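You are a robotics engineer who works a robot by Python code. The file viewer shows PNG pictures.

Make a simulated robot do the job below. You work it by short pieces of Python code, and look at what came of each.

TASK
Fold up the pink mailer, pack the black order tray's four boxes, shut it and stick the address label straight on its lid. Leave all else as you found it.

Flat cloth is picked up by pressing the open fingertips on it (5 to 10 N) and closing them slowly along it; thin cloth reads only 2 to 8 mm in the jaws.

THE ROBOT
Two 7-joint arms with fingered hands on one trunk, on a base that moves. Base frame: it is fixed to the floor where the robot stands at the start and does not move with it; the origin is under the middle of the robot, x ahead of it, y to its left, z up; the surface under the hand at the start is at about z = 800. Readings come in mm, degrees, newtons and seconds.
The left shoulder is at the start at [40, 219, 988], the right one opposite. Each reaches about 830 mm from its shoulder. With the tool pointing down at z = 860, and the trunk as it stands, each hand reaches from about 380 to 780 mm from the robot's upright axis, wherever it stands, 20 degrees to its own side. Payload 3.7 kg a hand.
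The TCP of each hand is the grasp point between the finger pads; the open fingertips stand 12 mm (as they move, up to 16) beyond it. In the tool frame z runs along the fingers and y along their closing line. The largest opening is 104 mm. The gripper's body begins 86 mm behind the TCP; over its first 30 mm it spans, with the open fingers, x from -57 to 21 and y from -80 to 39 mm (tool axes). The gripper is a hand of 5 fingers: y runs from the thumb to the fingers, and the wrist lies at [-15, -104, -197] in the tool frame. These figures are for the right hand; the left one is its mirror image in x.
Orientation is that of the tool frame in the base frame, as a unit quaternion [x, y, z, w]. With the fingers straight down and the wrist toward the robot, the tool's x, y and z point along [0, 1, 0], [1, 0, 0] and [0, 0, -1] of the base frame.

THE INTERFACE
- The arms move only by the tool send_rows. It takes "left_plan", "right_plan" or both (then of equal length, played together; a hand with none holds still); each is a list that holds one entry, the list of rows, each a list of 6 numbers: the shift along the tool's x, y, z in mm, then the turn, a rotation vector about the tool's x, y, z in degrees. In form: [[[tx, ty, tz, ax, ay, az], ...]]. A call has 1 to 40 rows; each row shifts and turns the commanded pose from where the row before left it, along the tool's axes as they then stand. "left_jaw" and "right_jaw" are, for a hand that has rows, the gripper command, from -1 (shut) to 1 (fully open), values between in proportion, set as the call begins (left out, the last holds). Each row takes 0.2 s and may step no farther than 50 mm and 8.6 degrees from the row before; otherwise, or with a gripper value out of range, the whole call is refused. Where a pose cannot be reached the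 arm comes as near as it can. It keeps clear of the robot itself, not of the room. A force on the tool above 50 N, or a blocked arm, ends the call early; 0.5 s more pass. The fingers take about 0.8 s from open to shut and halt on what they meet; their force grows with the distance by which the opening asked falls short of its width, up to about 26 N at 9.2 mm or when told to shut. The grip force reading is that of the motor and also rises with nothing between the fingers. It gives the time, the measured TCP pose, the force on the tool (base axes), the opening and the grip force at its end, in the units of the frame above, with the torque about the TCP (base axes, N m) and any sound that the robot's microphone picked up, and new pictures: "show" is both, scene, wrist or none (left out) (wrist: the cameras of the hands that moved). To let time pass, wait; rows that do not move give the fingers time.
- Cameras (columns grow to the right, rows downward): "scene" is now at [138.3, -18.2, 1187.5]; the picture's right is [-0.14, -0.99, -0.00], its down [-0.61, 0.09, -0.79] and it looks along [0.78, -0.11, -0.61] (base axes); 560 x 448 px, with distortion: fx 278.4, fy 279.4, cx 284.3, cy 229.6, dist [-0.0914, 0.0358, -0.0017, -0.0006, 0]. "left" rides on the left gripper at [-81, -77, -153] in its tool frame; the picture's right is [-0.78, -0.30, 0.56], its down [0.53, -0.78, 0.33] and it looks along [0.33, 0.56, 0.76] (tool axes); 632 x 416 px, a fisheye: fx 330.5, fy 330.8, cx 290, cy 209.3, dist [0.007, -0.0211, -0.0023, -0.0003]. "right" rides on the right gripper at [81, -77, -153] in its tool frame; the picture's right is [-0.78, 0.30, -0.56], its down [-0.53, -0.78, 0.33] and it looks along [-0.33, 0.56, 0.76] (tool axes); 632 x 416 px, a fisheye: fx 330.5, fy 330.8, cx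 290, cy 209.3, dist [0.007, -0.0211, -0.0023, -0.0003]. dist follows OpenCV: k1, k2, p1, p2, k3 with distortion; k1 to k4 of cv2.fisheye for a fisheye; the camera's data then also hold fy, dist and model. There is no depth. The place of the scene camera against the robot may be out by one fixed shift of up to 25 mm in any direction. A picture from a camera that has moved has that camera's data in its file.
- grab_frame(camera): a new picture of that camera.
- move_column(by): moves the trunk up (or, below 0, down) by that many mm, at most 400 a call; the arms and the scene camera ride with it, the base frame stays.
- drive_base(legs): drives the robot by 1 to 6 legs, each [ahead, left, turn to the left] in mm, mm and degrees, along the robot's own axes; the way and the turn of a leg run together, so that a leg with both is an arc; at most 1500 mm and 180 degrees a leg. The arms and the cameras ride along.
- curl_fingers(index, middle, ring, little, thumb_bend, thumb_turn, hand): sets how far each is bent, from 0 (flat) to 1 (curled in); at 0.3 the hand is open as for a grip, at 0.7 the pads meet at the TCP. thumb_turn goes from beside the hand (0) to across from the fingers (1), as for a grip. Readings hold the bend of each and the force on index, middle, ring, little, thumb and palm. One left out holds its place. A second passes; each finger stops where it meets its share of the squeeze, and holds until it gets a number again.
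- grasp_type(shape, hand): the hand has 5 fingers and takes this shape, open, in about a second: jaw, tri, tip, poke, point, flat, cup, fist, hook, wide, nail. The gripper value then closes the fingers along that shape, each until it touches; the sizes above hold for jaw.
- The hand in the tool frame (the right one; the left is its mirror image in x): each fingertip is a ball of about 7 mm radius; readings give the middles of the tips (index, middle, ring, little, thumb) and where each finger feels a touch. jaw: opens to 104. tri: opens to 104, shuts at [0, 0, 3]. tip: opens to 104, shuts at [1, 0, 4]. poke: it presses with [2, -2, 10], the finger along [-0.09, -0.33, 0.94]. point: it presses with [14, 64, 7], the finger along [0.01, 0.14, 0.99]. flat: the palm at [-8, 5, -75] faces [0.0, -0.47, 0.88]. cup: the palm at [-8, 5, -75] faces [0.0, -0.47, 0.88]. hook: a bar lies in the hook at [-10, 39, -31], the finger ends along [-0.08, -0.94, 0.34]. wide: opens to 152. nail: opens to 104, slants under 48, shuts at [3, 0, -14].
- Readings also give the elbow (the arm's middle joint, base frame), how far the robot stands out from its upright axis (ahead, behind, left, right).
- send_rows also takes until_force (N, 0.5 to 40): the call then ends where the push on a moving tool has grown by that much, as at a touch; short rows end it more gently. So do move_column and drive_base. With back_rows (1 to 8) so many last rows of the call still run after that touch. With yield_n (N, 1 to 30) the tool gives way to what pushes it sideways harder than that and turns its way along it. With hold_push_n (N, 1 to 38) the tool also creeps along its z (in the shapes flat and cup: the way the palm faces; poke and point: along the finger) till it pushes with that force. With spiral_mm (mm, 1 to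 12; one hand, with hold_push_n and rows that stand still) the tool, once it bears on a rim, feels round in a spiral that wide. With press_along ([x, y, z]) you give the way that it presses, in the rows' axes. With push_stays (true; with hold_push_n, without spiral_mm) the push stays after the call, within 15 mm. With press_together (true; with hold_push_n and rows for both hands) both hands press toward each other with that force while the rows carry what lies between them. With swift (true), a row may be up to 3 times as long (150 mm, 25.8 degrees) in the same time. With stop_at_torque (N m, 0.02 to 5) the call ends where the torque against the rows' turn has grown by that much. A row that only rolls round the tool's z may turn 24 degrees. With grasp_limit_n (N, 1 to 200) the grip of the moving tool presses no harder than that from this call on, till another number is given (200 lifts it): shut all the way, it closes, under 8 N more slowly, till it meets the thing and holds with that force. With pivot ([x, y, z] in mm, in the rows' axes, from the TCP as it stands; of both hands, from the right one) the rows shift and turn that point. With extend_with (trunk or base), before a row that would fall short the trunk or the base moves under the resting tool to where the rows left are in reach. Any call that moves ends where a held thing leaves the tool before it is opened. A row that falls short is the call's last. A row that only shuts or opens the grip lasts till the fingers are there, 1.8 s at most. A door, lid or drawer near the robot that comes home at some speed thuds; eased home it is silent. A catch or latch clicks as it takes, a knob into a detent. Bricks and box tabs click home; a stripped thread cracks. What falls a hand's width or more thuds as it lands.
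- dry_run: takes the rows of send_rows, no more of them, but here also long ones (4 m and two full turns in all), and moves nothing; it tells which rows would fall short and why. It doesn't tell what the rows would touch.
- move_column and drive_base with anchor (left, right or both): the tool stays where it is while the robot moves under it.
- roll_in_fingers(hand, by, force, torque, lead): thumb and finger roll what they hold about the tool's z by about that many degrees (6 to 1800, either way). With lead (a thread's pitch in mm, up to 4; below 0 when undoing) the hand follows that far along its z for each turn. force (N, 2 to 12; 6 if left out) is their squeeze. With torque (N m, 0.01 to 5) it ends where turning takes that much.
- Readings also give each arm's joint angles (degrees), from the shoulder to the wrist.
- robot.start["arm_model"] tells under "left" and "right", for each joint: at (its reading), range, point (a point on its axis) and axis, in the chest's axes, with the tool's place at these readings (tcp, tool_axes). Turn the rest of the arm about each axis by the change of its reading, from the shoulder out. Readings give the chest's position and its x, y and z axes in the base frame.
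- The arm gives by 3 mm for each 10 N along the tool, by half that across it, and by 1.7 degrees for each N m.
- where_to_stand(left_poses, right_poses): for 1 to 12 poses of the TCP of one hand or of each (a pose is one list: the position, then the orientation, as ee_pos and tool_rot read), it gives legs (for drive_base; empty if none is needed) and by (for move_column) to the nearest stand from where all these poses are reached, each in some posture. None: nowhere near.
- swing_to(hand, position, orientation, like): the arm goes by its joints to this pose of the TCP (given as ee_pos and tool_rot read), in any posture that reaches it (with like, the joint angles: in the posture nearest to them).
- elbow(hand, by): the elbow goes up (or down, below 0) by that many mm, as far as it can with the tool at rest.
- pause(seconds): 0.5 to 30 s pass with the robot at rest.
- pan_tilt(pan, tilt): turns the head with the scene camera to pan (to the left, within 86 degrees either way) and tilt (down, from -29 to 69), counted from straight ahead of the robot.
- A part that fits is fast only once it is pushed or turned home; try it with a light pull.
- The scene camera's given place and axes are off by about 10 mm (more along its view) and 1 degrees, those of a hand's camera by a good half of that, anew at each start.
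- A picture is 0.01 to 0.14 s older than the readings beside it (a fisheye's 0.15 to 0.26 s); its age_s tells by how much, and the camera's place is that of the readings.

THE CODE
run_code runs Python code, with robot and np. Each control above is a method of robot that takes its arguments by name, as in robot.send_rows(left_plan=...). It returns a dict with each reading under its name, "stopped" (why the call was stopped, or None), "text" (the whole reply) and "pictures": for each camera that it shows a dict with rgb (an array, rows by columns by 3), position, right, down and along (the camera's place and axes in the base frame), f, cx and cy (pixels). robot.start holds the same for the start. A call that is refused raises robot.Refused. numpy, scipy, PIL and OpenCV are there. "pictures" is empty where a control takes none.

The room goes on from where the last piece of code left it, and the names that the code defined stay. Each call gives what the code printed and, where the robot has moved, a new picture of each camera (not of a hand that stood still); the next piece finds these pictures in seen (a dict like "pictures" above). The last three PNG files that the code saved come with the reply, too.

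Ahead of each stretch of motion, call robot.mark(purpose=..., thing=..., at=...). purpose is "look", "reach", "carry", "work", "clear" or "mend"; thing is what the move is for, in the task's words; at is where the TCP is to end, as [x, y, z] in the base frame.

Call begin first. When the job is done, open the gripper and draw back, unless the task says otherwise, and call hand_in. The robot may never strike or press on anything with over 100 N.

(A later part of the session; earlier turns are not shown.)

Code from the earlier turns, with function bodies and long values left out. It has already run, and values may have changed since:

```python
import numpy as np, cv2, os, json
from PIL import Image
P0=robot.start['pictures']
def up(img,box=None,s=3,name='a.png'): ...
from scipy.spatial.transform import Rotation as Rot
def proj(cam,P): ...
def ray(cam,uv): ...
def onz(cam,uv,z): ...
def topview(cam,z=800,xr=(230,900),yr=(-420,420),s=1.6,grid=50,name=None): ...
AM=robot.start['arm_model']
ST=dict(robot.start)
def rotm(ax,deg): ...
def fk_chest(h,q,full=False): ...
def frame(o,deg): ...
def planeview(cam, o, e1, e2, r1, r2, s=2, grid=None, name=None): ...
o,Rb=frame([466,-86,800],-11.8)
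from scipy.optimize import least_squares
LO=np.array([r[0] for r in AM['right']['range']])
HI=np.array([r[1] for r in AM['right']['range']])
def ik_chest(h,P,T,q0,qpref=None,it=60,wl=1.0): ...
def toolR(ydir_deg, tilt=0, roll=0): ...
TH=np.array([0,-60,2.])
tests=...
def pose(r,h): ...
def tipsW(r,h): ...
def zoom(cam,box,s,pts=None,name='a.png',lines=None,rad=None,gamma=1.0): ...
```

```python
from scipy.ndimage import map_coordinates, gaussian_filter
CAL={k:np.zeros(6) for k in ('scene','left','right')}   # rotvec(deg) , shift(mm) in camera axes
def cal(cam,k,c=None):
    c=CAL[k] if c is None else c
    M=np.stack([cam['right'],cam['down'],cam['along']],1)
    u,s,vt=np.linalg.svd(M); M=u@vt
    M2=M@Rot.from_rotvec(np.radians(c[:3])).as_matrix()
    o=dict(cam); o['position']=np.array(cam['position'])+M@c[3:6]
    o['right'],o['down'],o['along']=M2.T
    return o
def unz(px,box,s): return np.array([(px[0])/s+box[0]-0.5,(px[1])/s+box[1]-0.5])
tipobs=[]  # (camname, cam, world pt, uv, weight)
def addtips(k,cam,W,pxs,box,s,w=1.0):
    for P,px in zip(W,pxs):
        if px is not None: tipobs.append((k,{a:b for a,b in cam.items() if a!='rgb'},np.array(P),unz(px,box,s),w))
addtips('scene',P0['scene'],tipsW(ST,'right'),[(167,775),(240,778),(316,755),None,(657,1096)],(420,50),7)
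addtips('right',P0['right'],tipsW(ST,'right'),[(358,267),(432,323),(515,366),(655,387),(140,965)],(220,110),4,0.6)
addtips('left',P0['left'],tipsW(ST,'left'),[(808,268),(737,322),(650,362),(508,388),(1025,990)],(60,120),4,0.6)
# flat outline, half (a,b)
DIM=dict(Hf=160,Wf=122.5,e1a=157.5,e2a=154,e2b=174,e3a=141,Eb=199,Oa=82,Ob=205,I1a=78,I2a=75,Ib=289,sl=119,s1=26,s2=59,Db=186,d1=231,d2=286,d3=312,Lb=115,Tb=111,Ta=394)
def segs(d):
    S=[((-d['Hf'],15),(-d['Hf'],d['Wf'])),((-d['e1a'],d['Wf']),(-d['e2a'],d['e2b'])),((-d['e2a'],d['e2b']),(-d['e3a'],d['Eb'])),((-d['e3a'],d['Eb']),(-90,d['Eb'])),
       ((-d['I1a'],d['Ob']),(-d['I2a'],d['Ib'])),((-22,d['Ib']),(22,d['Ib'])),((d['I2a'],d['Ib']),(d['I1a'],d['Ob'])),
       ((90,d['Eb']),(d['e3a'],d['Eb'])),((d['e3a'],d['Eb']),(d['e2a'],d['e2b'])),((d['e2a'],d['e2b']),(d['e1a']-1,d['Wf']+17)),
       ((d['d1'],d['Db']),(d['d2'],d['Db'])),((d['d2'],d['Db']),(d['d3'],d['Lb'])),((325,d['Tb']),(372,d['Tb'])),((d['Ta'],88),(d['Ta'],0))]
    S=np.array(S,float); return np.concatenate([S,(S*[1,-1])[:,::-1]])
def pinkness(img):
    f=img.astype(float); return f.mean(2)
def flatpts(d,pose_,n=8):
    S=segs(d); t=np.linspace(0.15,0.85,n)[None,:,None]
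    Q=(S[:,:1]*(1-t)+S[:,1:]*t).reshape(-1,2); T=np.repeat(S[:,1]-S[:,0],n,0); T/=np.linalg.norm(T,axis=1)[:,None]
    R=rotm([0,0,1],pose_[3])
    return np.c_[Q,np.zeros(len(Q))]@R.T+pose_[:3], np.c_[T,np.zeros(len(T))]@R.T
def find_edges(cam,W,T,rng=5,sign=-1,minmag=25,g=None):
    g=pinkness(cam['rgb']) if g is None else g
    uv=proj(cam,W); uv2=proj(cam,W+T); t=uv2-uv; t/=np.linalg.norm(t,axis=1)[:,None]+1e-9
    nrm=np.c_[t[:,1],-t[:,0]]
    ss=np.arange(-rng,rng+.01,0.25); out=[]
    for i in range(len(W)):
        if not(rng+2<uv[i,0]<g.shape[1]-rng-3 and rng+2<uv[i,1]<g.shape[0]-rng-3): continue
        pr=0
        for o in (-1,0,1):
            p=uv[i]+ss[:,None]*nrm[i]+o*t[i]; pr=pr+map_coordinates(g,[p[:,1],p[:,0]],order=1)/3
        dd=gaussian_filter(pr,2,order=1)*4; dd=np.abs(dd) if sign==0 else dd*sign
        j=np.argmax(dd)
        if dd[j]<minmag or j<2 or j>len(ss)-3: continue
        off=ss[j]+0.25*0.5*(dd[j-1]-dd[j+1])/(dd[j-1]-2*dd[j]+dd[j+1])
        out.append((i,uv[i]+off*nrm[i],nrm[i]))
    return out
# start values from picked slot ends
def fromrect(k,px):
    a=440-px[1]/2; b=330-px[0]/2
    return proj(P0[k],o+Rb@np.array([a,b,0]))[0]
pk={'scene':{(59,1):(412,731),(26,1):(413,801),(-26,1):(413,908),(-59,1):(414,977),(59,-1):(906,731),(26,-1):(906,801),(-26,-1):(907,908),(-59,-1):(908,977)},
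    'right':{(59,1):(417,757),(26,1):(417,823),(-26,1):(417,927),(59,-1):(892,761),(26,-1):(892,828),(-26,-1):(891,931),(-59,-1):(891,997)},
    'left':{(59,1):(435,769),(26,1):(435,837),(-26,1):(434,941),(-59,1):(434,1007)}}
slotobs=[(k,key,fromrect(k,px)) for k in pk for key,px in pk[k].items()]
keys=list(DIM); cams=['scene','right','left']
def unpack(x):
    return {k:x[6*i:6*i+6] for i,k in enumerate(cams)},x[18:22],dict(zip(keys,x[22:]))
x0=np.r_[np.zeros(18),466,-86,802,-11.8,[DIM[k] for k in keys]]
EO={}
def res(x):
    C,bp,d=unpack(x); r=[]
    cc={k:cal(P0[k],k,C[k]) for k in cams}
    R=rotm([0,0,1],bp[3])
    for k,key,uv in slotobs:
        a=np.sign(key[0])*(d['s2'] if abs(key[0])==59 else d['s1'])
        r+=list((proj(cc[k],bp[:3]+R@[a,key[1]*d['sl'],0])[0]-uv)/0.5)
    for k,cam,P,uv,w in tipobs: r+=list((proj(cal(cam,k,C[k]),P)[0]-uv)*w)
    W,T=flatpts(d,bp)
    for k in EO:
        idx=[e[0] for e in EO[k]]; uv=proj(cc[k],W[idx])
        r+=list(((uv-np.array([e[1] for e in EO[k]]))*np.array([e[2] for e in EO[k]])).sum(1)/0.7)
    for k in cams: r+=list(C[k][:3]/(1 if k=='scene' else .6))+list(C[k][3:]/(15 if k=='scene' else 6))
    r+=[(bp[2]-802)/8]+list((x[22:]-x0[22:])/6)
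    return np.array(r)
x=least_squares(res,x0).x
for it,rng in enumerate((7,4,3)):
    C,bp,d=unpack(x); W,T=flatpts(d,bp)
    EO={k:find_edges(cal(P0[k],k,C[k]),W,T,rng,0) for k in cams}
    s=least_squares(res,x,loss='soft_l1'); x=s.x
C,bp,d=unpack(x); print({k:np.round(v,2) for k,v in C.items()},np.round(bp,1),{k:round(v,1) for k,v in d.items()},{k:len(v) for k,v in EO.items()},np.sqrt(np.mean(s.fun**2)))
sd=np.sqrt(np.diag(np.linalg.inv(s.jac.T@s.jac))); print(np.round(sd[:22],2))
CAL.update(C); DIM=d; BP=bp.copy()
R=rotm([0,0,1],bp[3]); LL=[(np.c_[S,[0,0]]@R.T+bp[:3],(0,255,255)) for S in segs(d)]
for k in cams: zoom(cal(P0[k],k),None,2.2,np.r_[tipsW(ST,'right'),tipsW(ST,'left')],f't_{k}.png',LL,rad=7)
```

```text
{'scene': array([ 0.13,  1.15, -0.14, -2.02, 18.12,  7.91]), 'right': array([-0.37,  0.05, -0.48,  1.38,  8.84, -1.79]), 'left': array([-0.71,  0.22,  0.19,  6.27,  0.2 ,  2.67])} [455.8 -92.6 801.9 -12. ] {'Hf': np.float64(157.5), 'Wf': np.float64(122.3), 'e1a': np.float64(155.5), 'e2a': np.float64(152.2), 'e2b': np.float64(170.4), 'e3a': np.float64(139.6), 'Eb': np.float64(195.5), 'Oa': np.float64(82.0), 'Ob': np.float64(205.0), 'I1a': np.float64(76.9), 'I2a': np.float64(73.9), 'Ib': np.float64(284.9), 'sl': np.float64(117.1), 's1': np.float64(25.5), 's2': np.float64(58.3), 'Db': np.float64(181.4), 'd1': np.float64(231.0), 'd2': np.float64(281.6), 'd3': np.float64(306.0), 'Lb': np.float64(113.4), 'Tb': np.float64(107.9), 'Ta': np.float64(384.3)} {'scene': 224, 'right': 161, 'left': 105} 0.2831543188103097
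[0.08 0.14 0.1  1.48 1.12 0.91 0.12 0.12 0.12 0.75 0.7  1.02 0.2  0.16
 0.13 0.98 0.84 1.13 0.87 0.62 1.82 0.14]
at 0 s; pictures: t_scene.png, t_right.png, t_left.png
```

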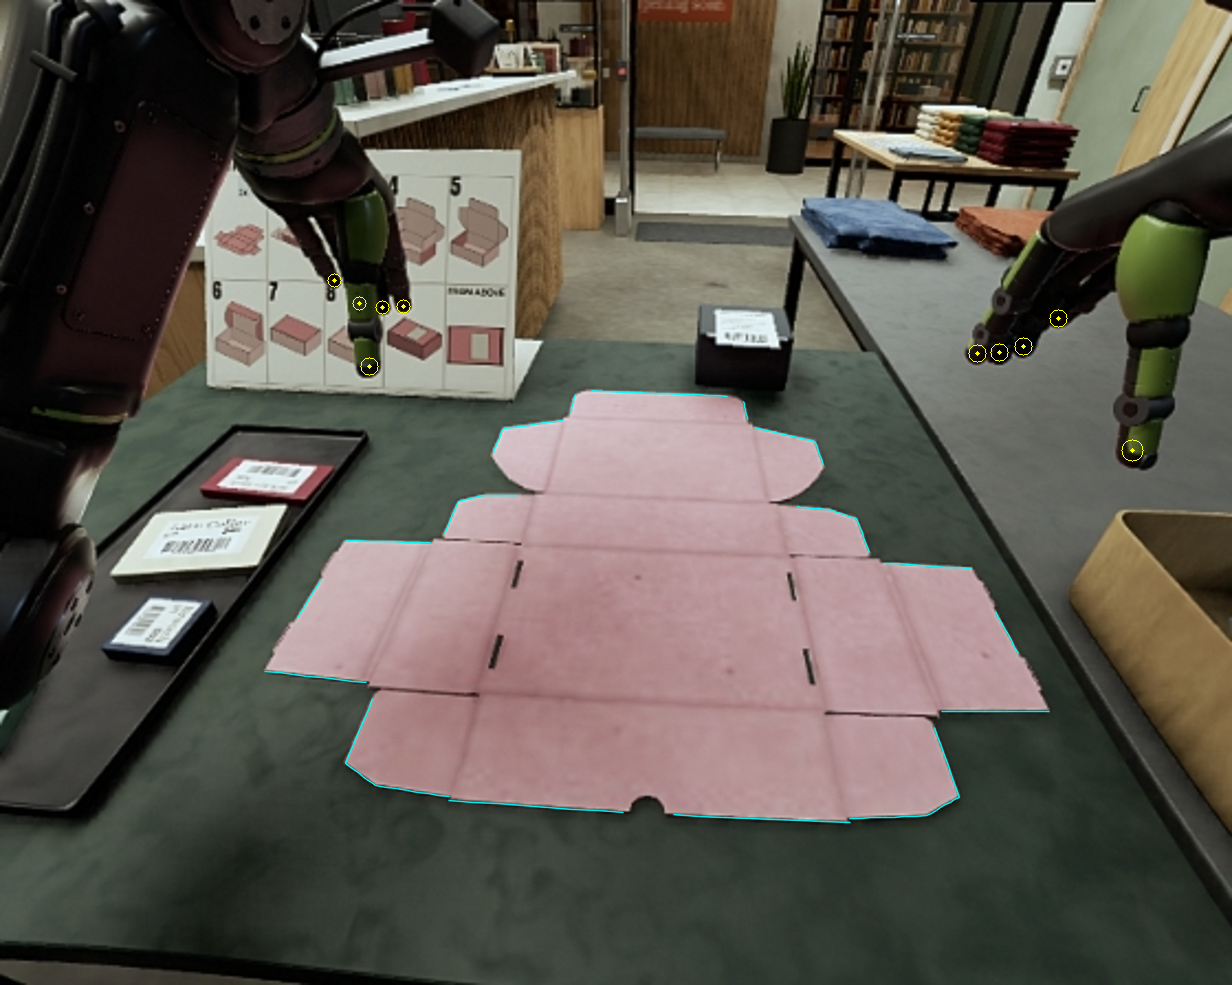

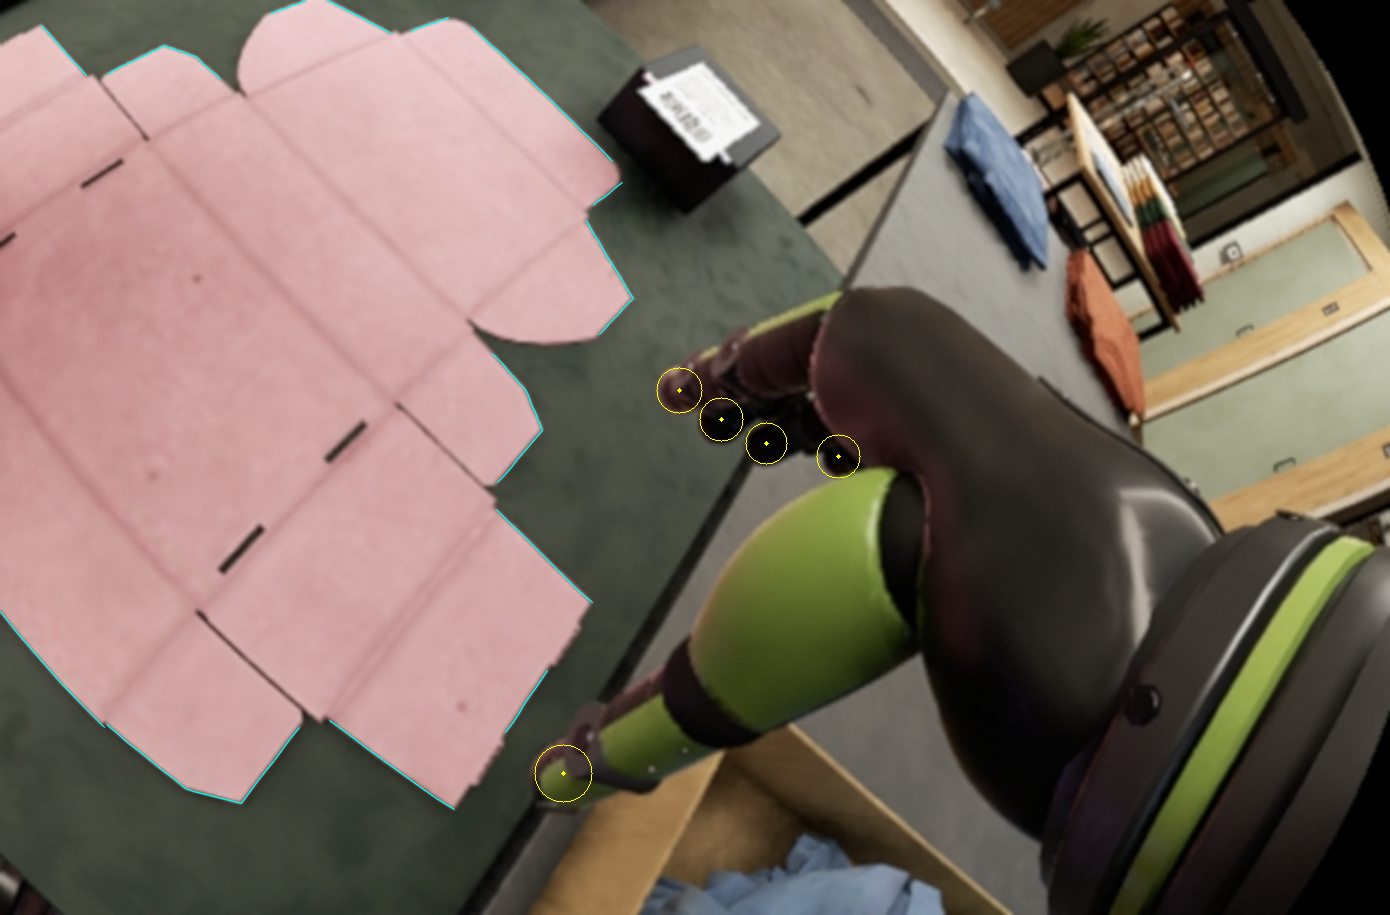

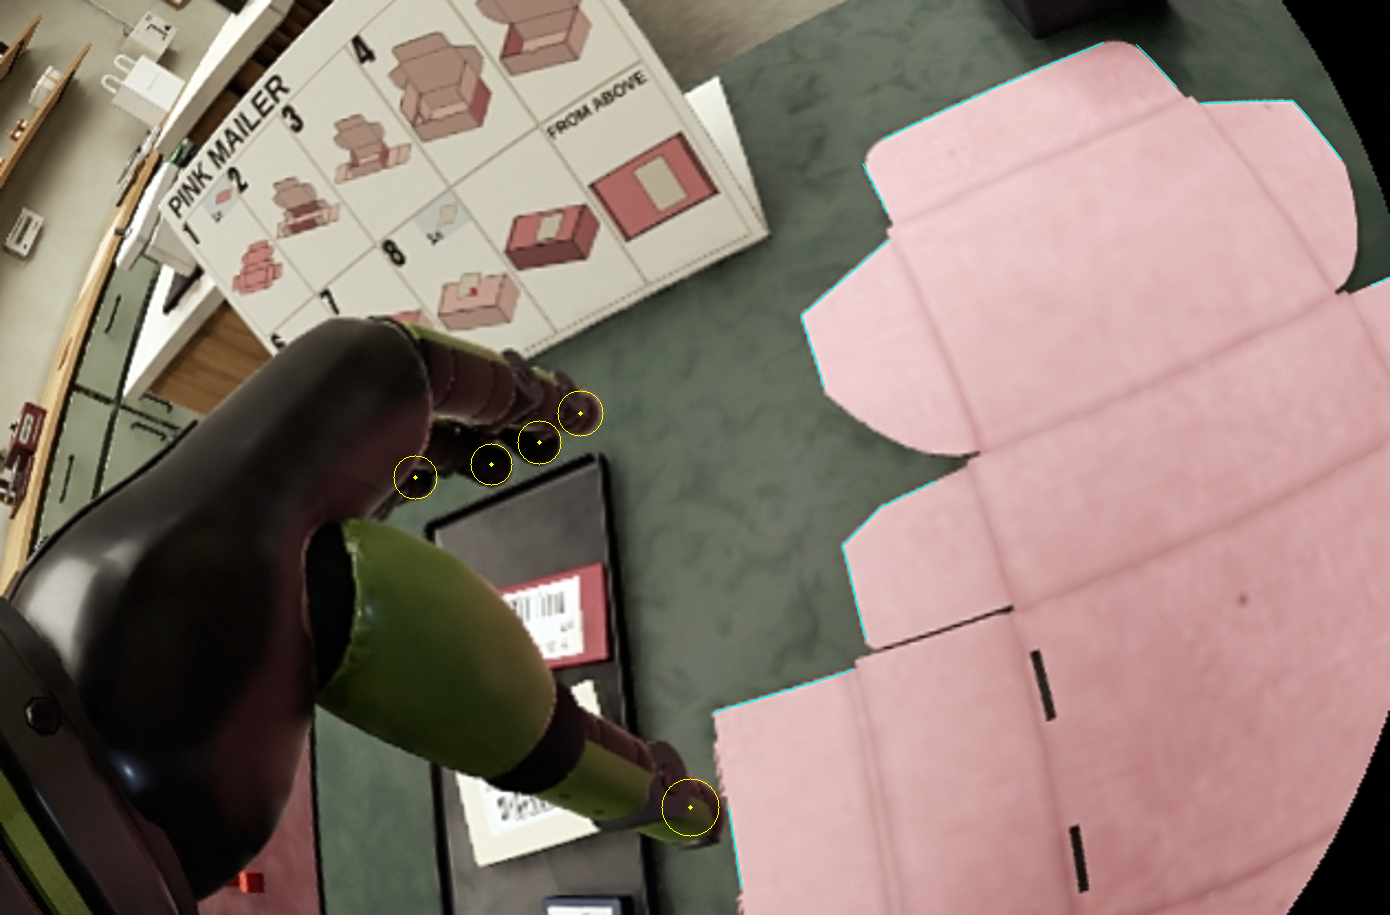

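```python
C0={k:cal(P0[k],k) for k in cams}
Rb=rotm([0,0,1],BP[3]); Ob=BP[:3].copy()
def tri(obs):
    A=np.zeros((3,3)); b=np.zeros(3)
    for cam,uv in obs:
        d=ray(cam,uv)[0]; M=np.eye(3)-np.outer(d,d); A+=M; b+=M@cam['position']
    P=np.linalg.solve(A,b)
    return P,[round(float(np.linalg.norm(proj(c,P)[0]-uv)),1) for c,uv in obs]
def toB(P): return (np.asarray(P)-Ob)@Rb
def frB(P): return np.asarray(P,float)@Rb.T+Ob
# crease profiles
from scipy.signal import find_peaks
for k in cams:
    im=planeview(C0[k],Ob,Rb[:,0],Rb[:,1],(-200,440),(-330,330),2).astype(float).mean(2)
    def prof(axis,lo,hi):
        if axis=='a': p=im[:,int((330-hi)*2):int((330-lo)*2)].mean(1); co=440-np.arange(len(p))/2
        else: p=im[int((440-hi)*2):int((440-lo)*2)].mean(0); co=330-np.arange(len(p))/2
        q=gaussian_filter(p,1.5)-gaussian_filter(p,10)
        pk_,_=find_peaks(-q,height=2.5); return co[pk_]
    print(k,'a:',prof('a',-80,-10),'\n   b(base):',prof('b',-20,20),'\n   b(back):',prof('b',95,135),'\n   b(lid):',prof('b',235,275))
pr,Rr=pose(ST,'right')
sb=((420,50),7); rb=((220,110),4)
for nm,a,b in [('thumbIP side',(655,953),(180,903)),('idxPIP side',(245,607),(437,212)),('idxDIP side',(180,718),(365,243)),('thumbMCP',(745,712),(420,825)),('thumb base',(785,330),(760,550)),('idxMCP',(420,405),(640,185)),('nail',(715,1122),(125,1030))]:
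    P,e=tri([(C0['scene'],unz(a,*sb)),(C0['right'],unz(b,*rb))]); print(nm,np.round((P-pr)@Rr,1),e)
for nm,a,b in [('basket far-left top',(1125/2.2,511/2.2),(722/2.2,752/2.2)),('basket far-left top2',(1125/2.2,511/2.2),(790/2.2,725/2.2)),('disp front right bottom',(785/2.2,389/2.2),(686/2.2,213/2.2)),('disp FL bottom',(696/2.2,383/2.2),(598/2.2,120/2.2)),('label FL',(716/2.2,346/2.2),(640/2.2,94/2.2)),('label FR',(780/2.2,349/2.2),(706/2.2,163/2.2)),('label BR',(773/2.2,312/2.2),(760/2.2,121/2.2)),('label BL',(714/2.2,310/2.2),(702/2.2,61/2.2))]:
    P,e=tri([(C0['scene'],np.array(a)-.3),(C0['right'],np.array(b)-.3)]); print(nm,np.round(toB(P),1),e)
planeview(C0['scene'],Ob,Rb[:,0],Rb[:,1],(-300,700),(-600,650),1.2,50,'a.png')
zoom(C0['right'],(255,5,365,105),11,None,'b.png',gamma=0.7)
zoom(C0['scene'],(305,125,375,185),16,None,'c.png',gamma=0.7)
```

```text
scene a: [ 389.   312.5  158.    79.5  -79.  -159.5] 
   b(base): [ 287.   209.   202.5  124.  -122.5 -201.  -208.  -287.5 -322. ] 
   b(back): [ 326.5  198.   121.  -119.  -198.  -323. ] 
   b(lid): [ 184.   112.  -112.  -184.  -324.5]
right a: [ 413.   388.5  311.5  158.    79.5  -78.5 -159.5] 
   b(base): [ 241.5  123.5 -122.5 -201.  -207.5 -287.5 -308.  -325.5] 
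   b(back): [ 307.   198.5  120.5 -119.  -197.5 -324. ] 
   b(lid): [ 199.5  184.5  111.5 -112.  -184.  -232.5 -245.  -255.5 -281.  -293.5
 -302.  -307.5 -325. ]
left a: [412.  387.  311.5 158.   79.5 -83.5] 
   b(base): [287.  209.  202.5 123.5 -70.5] 
   b(back): [ 220.5  197.5  121.  -119.5 -142.5] 
   b(lid): [ 183.5  111.5 -112.  -183.5 -225.5]
thumbIP side [  8.1 -53.7 -17.8] [0.0, 0.1]
idxPIP side [ 15.9  41.  -35.5] [0.9, 2.1]
idxDIP side [ 12.6  51.4 -10.7] [0.5, 1.1]
thumbMCP [  3.3 -44.  -50.6] [0.0, 0.0]
thumb base [ 15.3 -32.1 -97.8] [0.4, 1.2]
idxMCP [ 14.3  22.1 -75. ] [0.6, 1.6]
nail [ -2.2 -67.7   3.5] [0.4, 0.6]
basket far-left top [  -2.4 -323.9  125.2] [4.3, 5.4]
basket far-left top2 [  57.2 -386.    81.7] [5.4, 6.2]
disp front right bottom [ 398.7 -164.6    5.8] [0.2, 0.3]
disp FL bottom [ 4.131e+02 -5.030e+01  4.000e-01] [0.4, 0.6]
label FL [385.9 -68.2  65.5] [0.1, 0.1]
label FR [ 377.1 -145.1   69.1] [0.0, 0.1]
label BR [ 474.9 -148.4   80.4] [0.3, 0.5]
label BL [493.2 -71.7  72.6] [0.1, 0.1]
at 0 s; pictures: a.png, b.png, c.png
```

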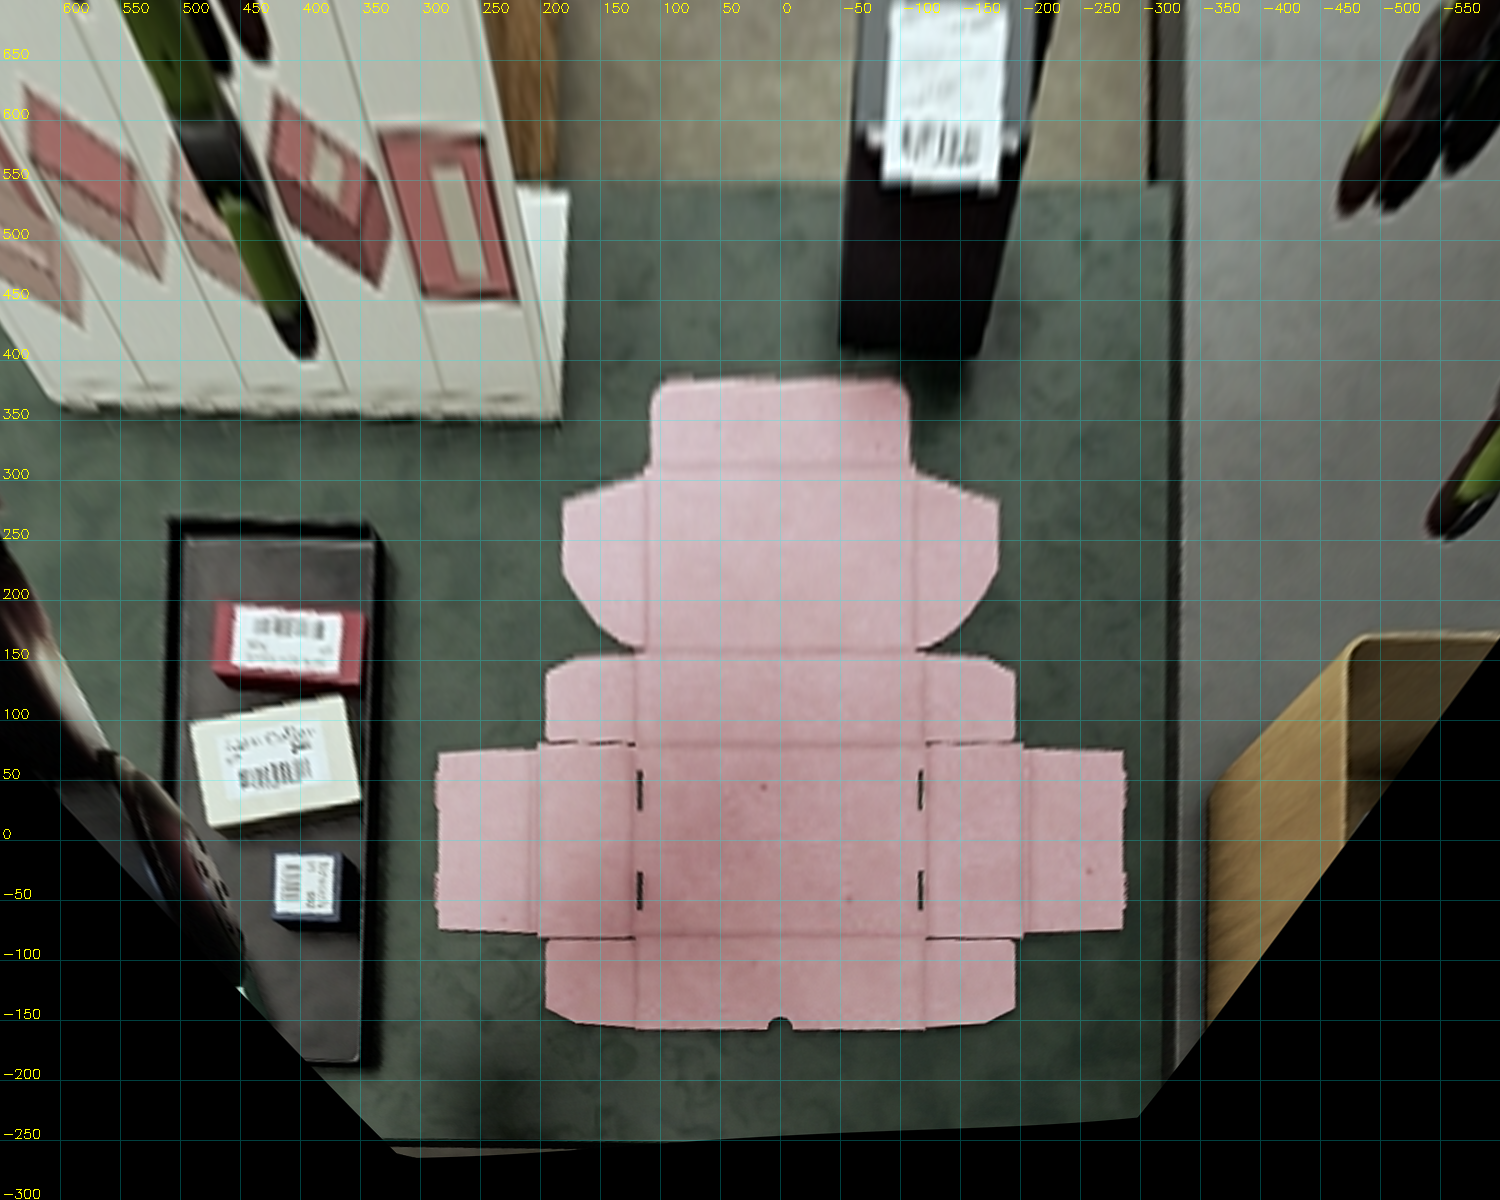

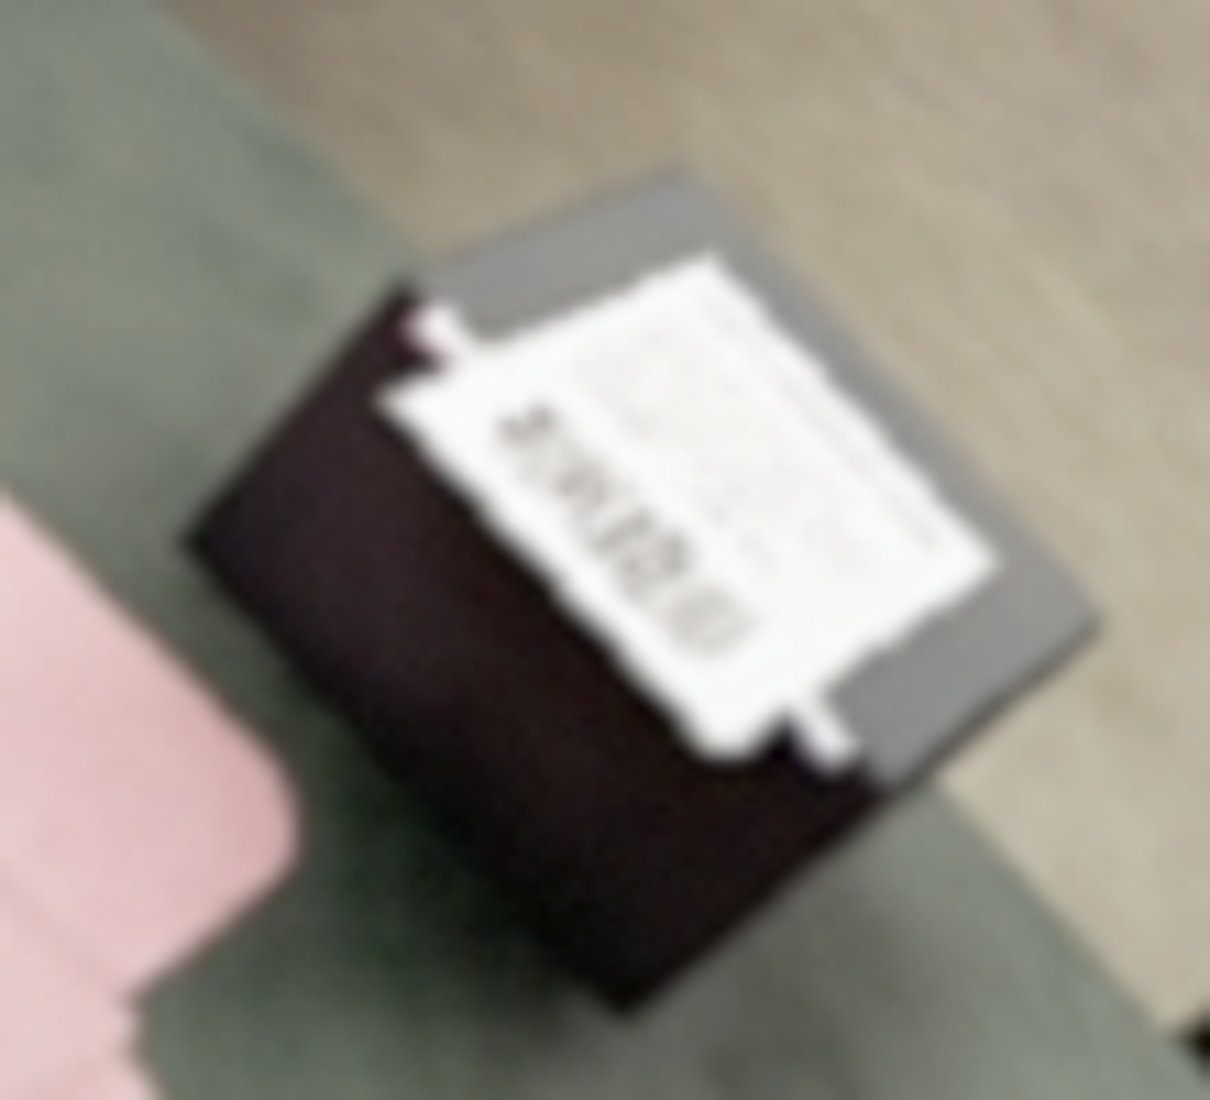

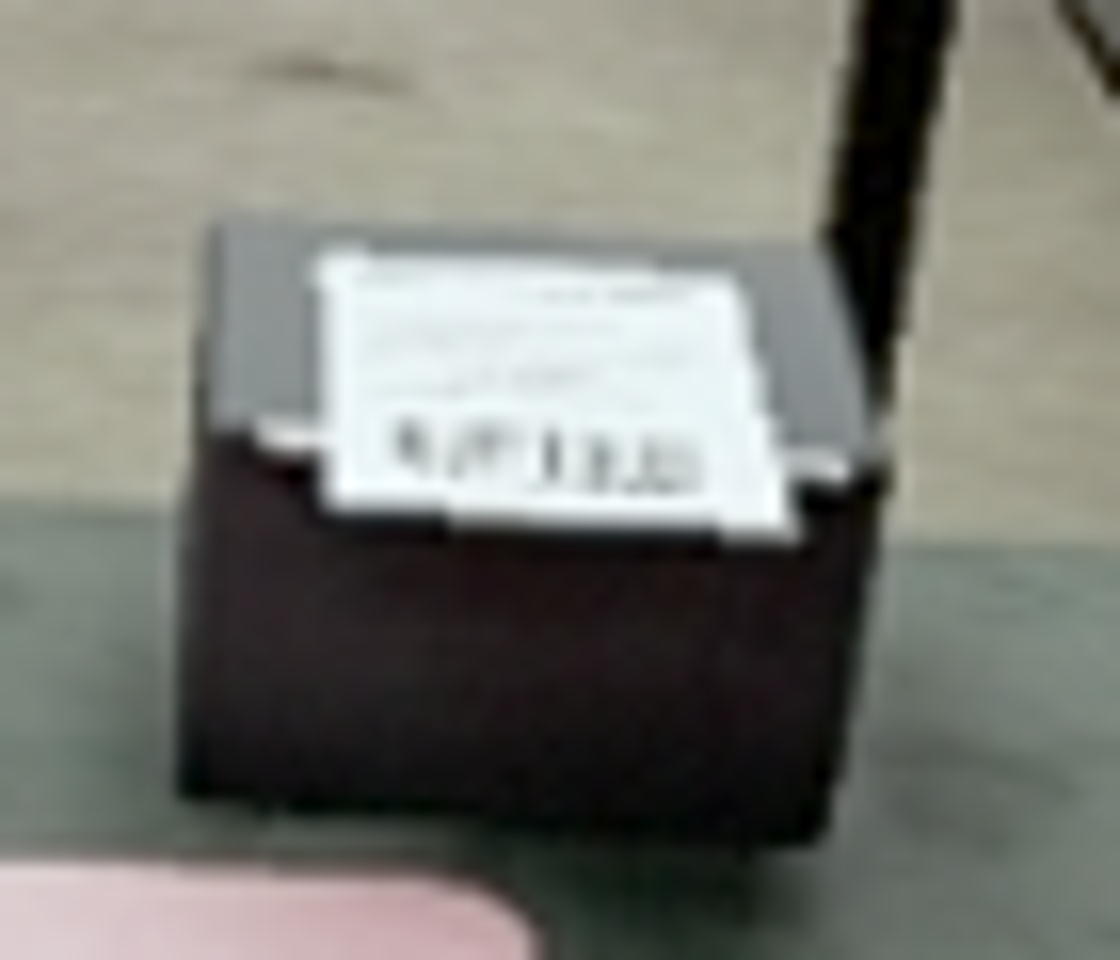

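```python
from scipy.spatial.transform import Slerp
from scipy.interpolate import PchipInterpolator
S=dict(ST)
def upd(r,show=True):
    global S
    S.update({k:v for k,v in r.items() if k not in('pictures',)})
    if show: brief(r)
    return r
def brief(r):
    print('t',r.get('clock'),'stopped:',r.get('stopped'))
    known=('clock','left_','right_','trunk','robot x','stands','chest','head')
    for l in r['text'].split('\n'):
        if not l.startswith(known) or 'touch' in l or 'mean' in l: print('  >',l)
    for h in('left','right'):
        if h+'_ee_pos' in r:
            print(' ',h,'B',np.round(toB(r[h+'_ee_pos']),1),'F_B',np.round(np.array(r[h+'_wrist_force'])@Rb,1),'w',r[h+'_grip_width'],'ff',r[h+'_finger forces'],'q',np.round(r[h+'_joint angles']).astype(int))
def poseB(h,r=None):
    p,R=pose(r or S,h); return toB(p),Rb.T@R
def tipsB(h,r=None): return toB(tipsW(r or S,h))
def rows_from(p0,R0,poses):
    rows=[]
    for p,R in poses:
        rows.append([float(v) for v in np.r_[R0.T@(p-p0),np.degrees(Rot.from_matrix(R0.T@R).as_rotvec())]]); p0,R0=p,R
    return rows
def dense(way,blend=25,n=400,ref=np.zeros(3)):
    # way: list of (p,R); polyline of the point ref, corners rounded
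    P=np.array([w[0]+w[1]@ref for w in way]); Rs=Rot.from_matrix(np.array([w[1] for w in way]))
    d=np.maximum(np.linalg.norm(np.diff(P,axis=0),axis=1),np.degrees((Rs[:-1].inv()*Rs[1:]).magnitude())*4)+1e-3
    s=np.r_[0,np.cumsum(d)]; u=np.linspace(0,s[-1],n)
    Q=np.stack([np.interp(u,s,P[:,i]) for i in range(3)],1); q=Slerp(s,Rs)(u).as_quat()
    for i in range(1,n):
        if q[i]@q[i-1]<0: q[i]*=-1
    if blend and len(way)>2:
        k=int(min(blend/(s[-1]/n),n//3))
        if k>0:
            def sm(X):
                Y=np.r_[2*X[0]-X[k:0:-1],X,2*X[-1]-X[-2:-k-2:-1]]
                return np.stack([np.convolve(Y[:,i],np.ones(2*k+1)/(2*k+1),'valid') for i in range(X.shape[1])],1)
            Q=sm(Q); q=sm(q)
    Rm=Rot.from_quat(q).as_matrix()
    return Q-Rm@ref,Rm
def timed(Q,Rm,v=35,w=7,N=None):
    Rs=Rot.from_matrix(Rm)
    c=np.maximum(np.linalg.norm(np.diff(Q,axis=0),axis=1)/v,np.degrees((Rs[:-1].inv()*Rs[1:]).magnitude())/w)+1e-9
    s=np.r_[0,np.cumsum(c)]
    if N is None: N=max(1,int(np.ceil(s[-1]+(1.2 if s[-1]>2 else 0))))
    wt=np.ones(N)
    if N>=4: wt[0]=wt[-1]=0.45
    u=np.minimum(np.cumsum(wt)/wt.sum()*s[-1],s[-1])
    return list(zip(np.stack([np.interp(u,s,Q[:,i]) for i in range(3)],1),Slerp(s,Rs)(u).as_matrix()))
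def plan(left=None,right=None,v=35,w=7,blend=25,ref=np.zeros(3),N=None):
    D={h:dense([poseB(h)]+list(x),blend,ref=ref) for h,x in(('left',left),('right',right)) if x is not None}
    n=N or max(len(timed(*D[h],v,w)) for h in D)
    return {h:timed(*D[h],v,w,n) for h in D}
def kw_of(pl,hold=0):
    return {h+'_plan':[rows_from(*poseB(h),pl[h])+[[0]*6]*hold] for h in pl}
def dry(pl):
    r=robot.dry_run(**kw_of(pl)); print('dry:',r['text'][:700]); return r
def run(pl,hold=0,**k):
    return upd(robot.send_rows(**kw_of(pl,hold),**k))
def mark(purpose,thing,atB): robot.mark(purpose=purpose,thing=thing,at=[float(x) for x in frB(atB)])
def grab(k): 
    r=robot.grab_frame(camera=k); return cal(r['pictures'][k] if 'pictures' in r else r,k)
mark('reach','pink mailer (square up to it)',[0,0,200])
r=upd(robot.drive_base(legs=[[0,0,-12.1]]))
print(r['robot x, y, heading'])
r=upd(robot.move_column(by=120))
print(r['text'])
```

```text
t 1.3 stopped: None
  left B [113.5  87.6 200.3] F_B [-1.  -0.5 -1. ] w 103.8 ff [0.0, 0.1, 0.0, 0.0, 0.0, 0.0] q [  85    9  -35   79   34 -115   35]
  right B [ -74.  -299.8  219. ] F_B [-1.3 -0.5  0. ] w 103.5 ff [0.0, 0.1, 0.1, 0.0, 0.0, 0.0] q [  4 125  26 118 111 -66  41]
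[-4.1, -0.9, -12.3]
t 3.3 stopped: None
  left B [113.7  88.1 318.8] F_B [-1.3 -0.4  1. ] w 103.8 ff [0.1, 0.0, 0.0, 0.0, 0.0, 0.0] q [  85    9  -35   80   34 -115   35]
  right B [ -73.8 -300.   336.8] F_B [ 0.   0.4 -0.1] w 103.5 ff [0.0, 0.0, 0.1, 0.1, 0.0, 0.1] q [  4 125  26 118 111 -66  41]
clock: 3.3
left_ee_pos: [585.3, -30.1, 1120.7]
left_tool_rot: [0.777, 0.63, 0.0, 0.0]
left_wrist_force: [-1.3, -0.1, 1.0]
left_wrist_torque: [0.0, -0.04, 0.04]
left_grip_width: 103.8
left_finger_force: 0.1
left_shape: jaw
left_bend: [0.3, 0.3, 0.3, 0.3, 0.3, 0.97]
left_finger forces: [0.1, 0.0, 0.0, 0.0, 0.0, 0.0]
left_fingertips: [[-6.2, 57.6, 3.6], [10.8, 58.8, 4.2], [28.4, 60.6, 0.7], [43.1, 57.4, -19.4], [0.1, -58.6, 2.7]]
left_joint angles: [84.8, 8.8, -34.7, 79.5, 33.9, -114.9, 35.3]
left_elbow: [399.5, 177.5, 1097.2]
right_ee_pos: [321.1, -370.7, 1138.7]
right_tool_rot: [0.777, 0.629, 0.001, -0.002]
right_wrist_force: [0.1, 0.4, -0.1]
right_wrist_torque: [-0.02, -0.03, 0.03]
right_grip_width: 103.5
right_finger_force: 0.1
right_shape: jaw
right_bend: [0.3, 0.3, 0.3, 0.3, 0.3, 0.97]
right_finger forces: [0.0, 0.0, 0.1, 0.1, 0.0, 0.1]
right_fingertips: [[6.2, 57.6, 3.0], [-11.2, 58.8, 3.5], [-27.8, 59.4, 0.1], [-42.9, 56.8, -18.5], [-0.2, -58.9, 1.7]]
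right_joint angles: [3.7, 124.8, 25.7, 118.2, 111.0, -66.4, 41.4]
right_elbow: [-51.5, -474.7, 1299.9]
trunk travel left (down, up): [-345.0, 126.0]
robot x, y, heading: [-4.1, -0.9, -12.3]
stands out: [656.0, 376.0, 328.0, 556.0]
chest position: [1.3, -2.2, 1106.8]
chest axes: [[0.9781, -0.208, -0.0017], [0.208, 0.9781, 0.0013], [0.0014, -0.0016, 1.0]]
head pan, tilt: [-8.1, 37.7]
at 3 s; pictures: scene, right, left
```

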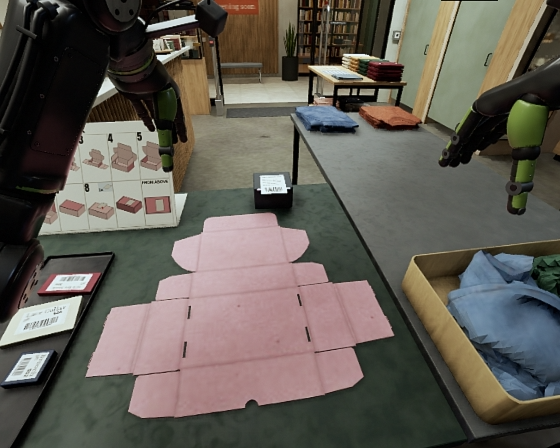

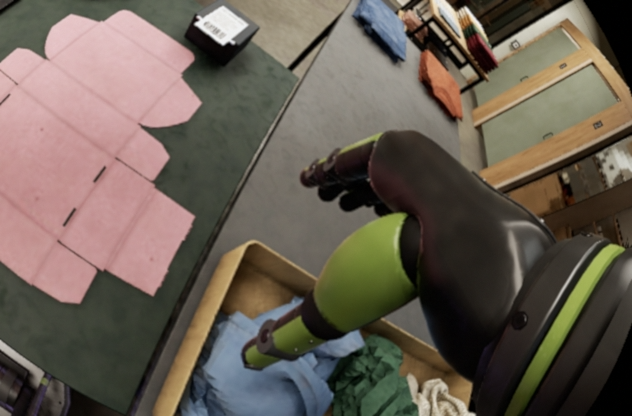

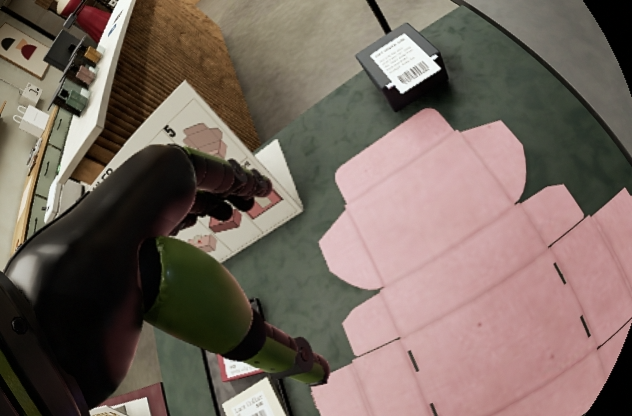

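```python
P1=dict(seen); S1=dict(S)
mark('look','pink mailer',[0,0,200])
r=upd(robot.pan_tilt(pan=0,tilt=50),False); P1b=r['pictures']['scene']
mark('reach','pink mailer',[20,30,10])
r=upd(robot.grasp_type(shape='poke',hand='left'),False); print(r['left_fingertips'],r['left_bend'],r['left_grip_width'])
r=upd(robot.grasp_type(shape='nail',hand='right'),False); print(r['right_fingertips'],r['right_bend'],r['right_grip_width'])
LL=[(frB(np.c_[s_,[0,0]]),(0,255,255)) for s_ in segs(DIM)]
for k in cams: zoom(grab(k),None,2.2,np.r_[tipsW(S,'right'),tipsW(S,'left')],f't_{k}.png',LL,rad=7,gamma=0.8)
```

```text
[[-2.1, 6.9, 4.8], [8.7, -3.9, -41.6], [25.3, -6.4, -49.0], [37.7, -8.6, -57.4], [-10.8, 1.7, -37.2]] [0.65, 0.89, 0.92, 0.93, 1.0, 0.94] 0.2
[[0.7, 57.8, 2.6], [-9.2, -3.2, -42.3], [-24.8, -7.4, -50.7], [-37.0, -9.0, -55.8], [-0.2, -58.9, 1.7]] [0.31, 0.9, 0.92, 0.92, 0.3, 0.97] 103.3
at 7 s; pictures: scene, left, t_scene.png, t_right.png, t_left.png
```

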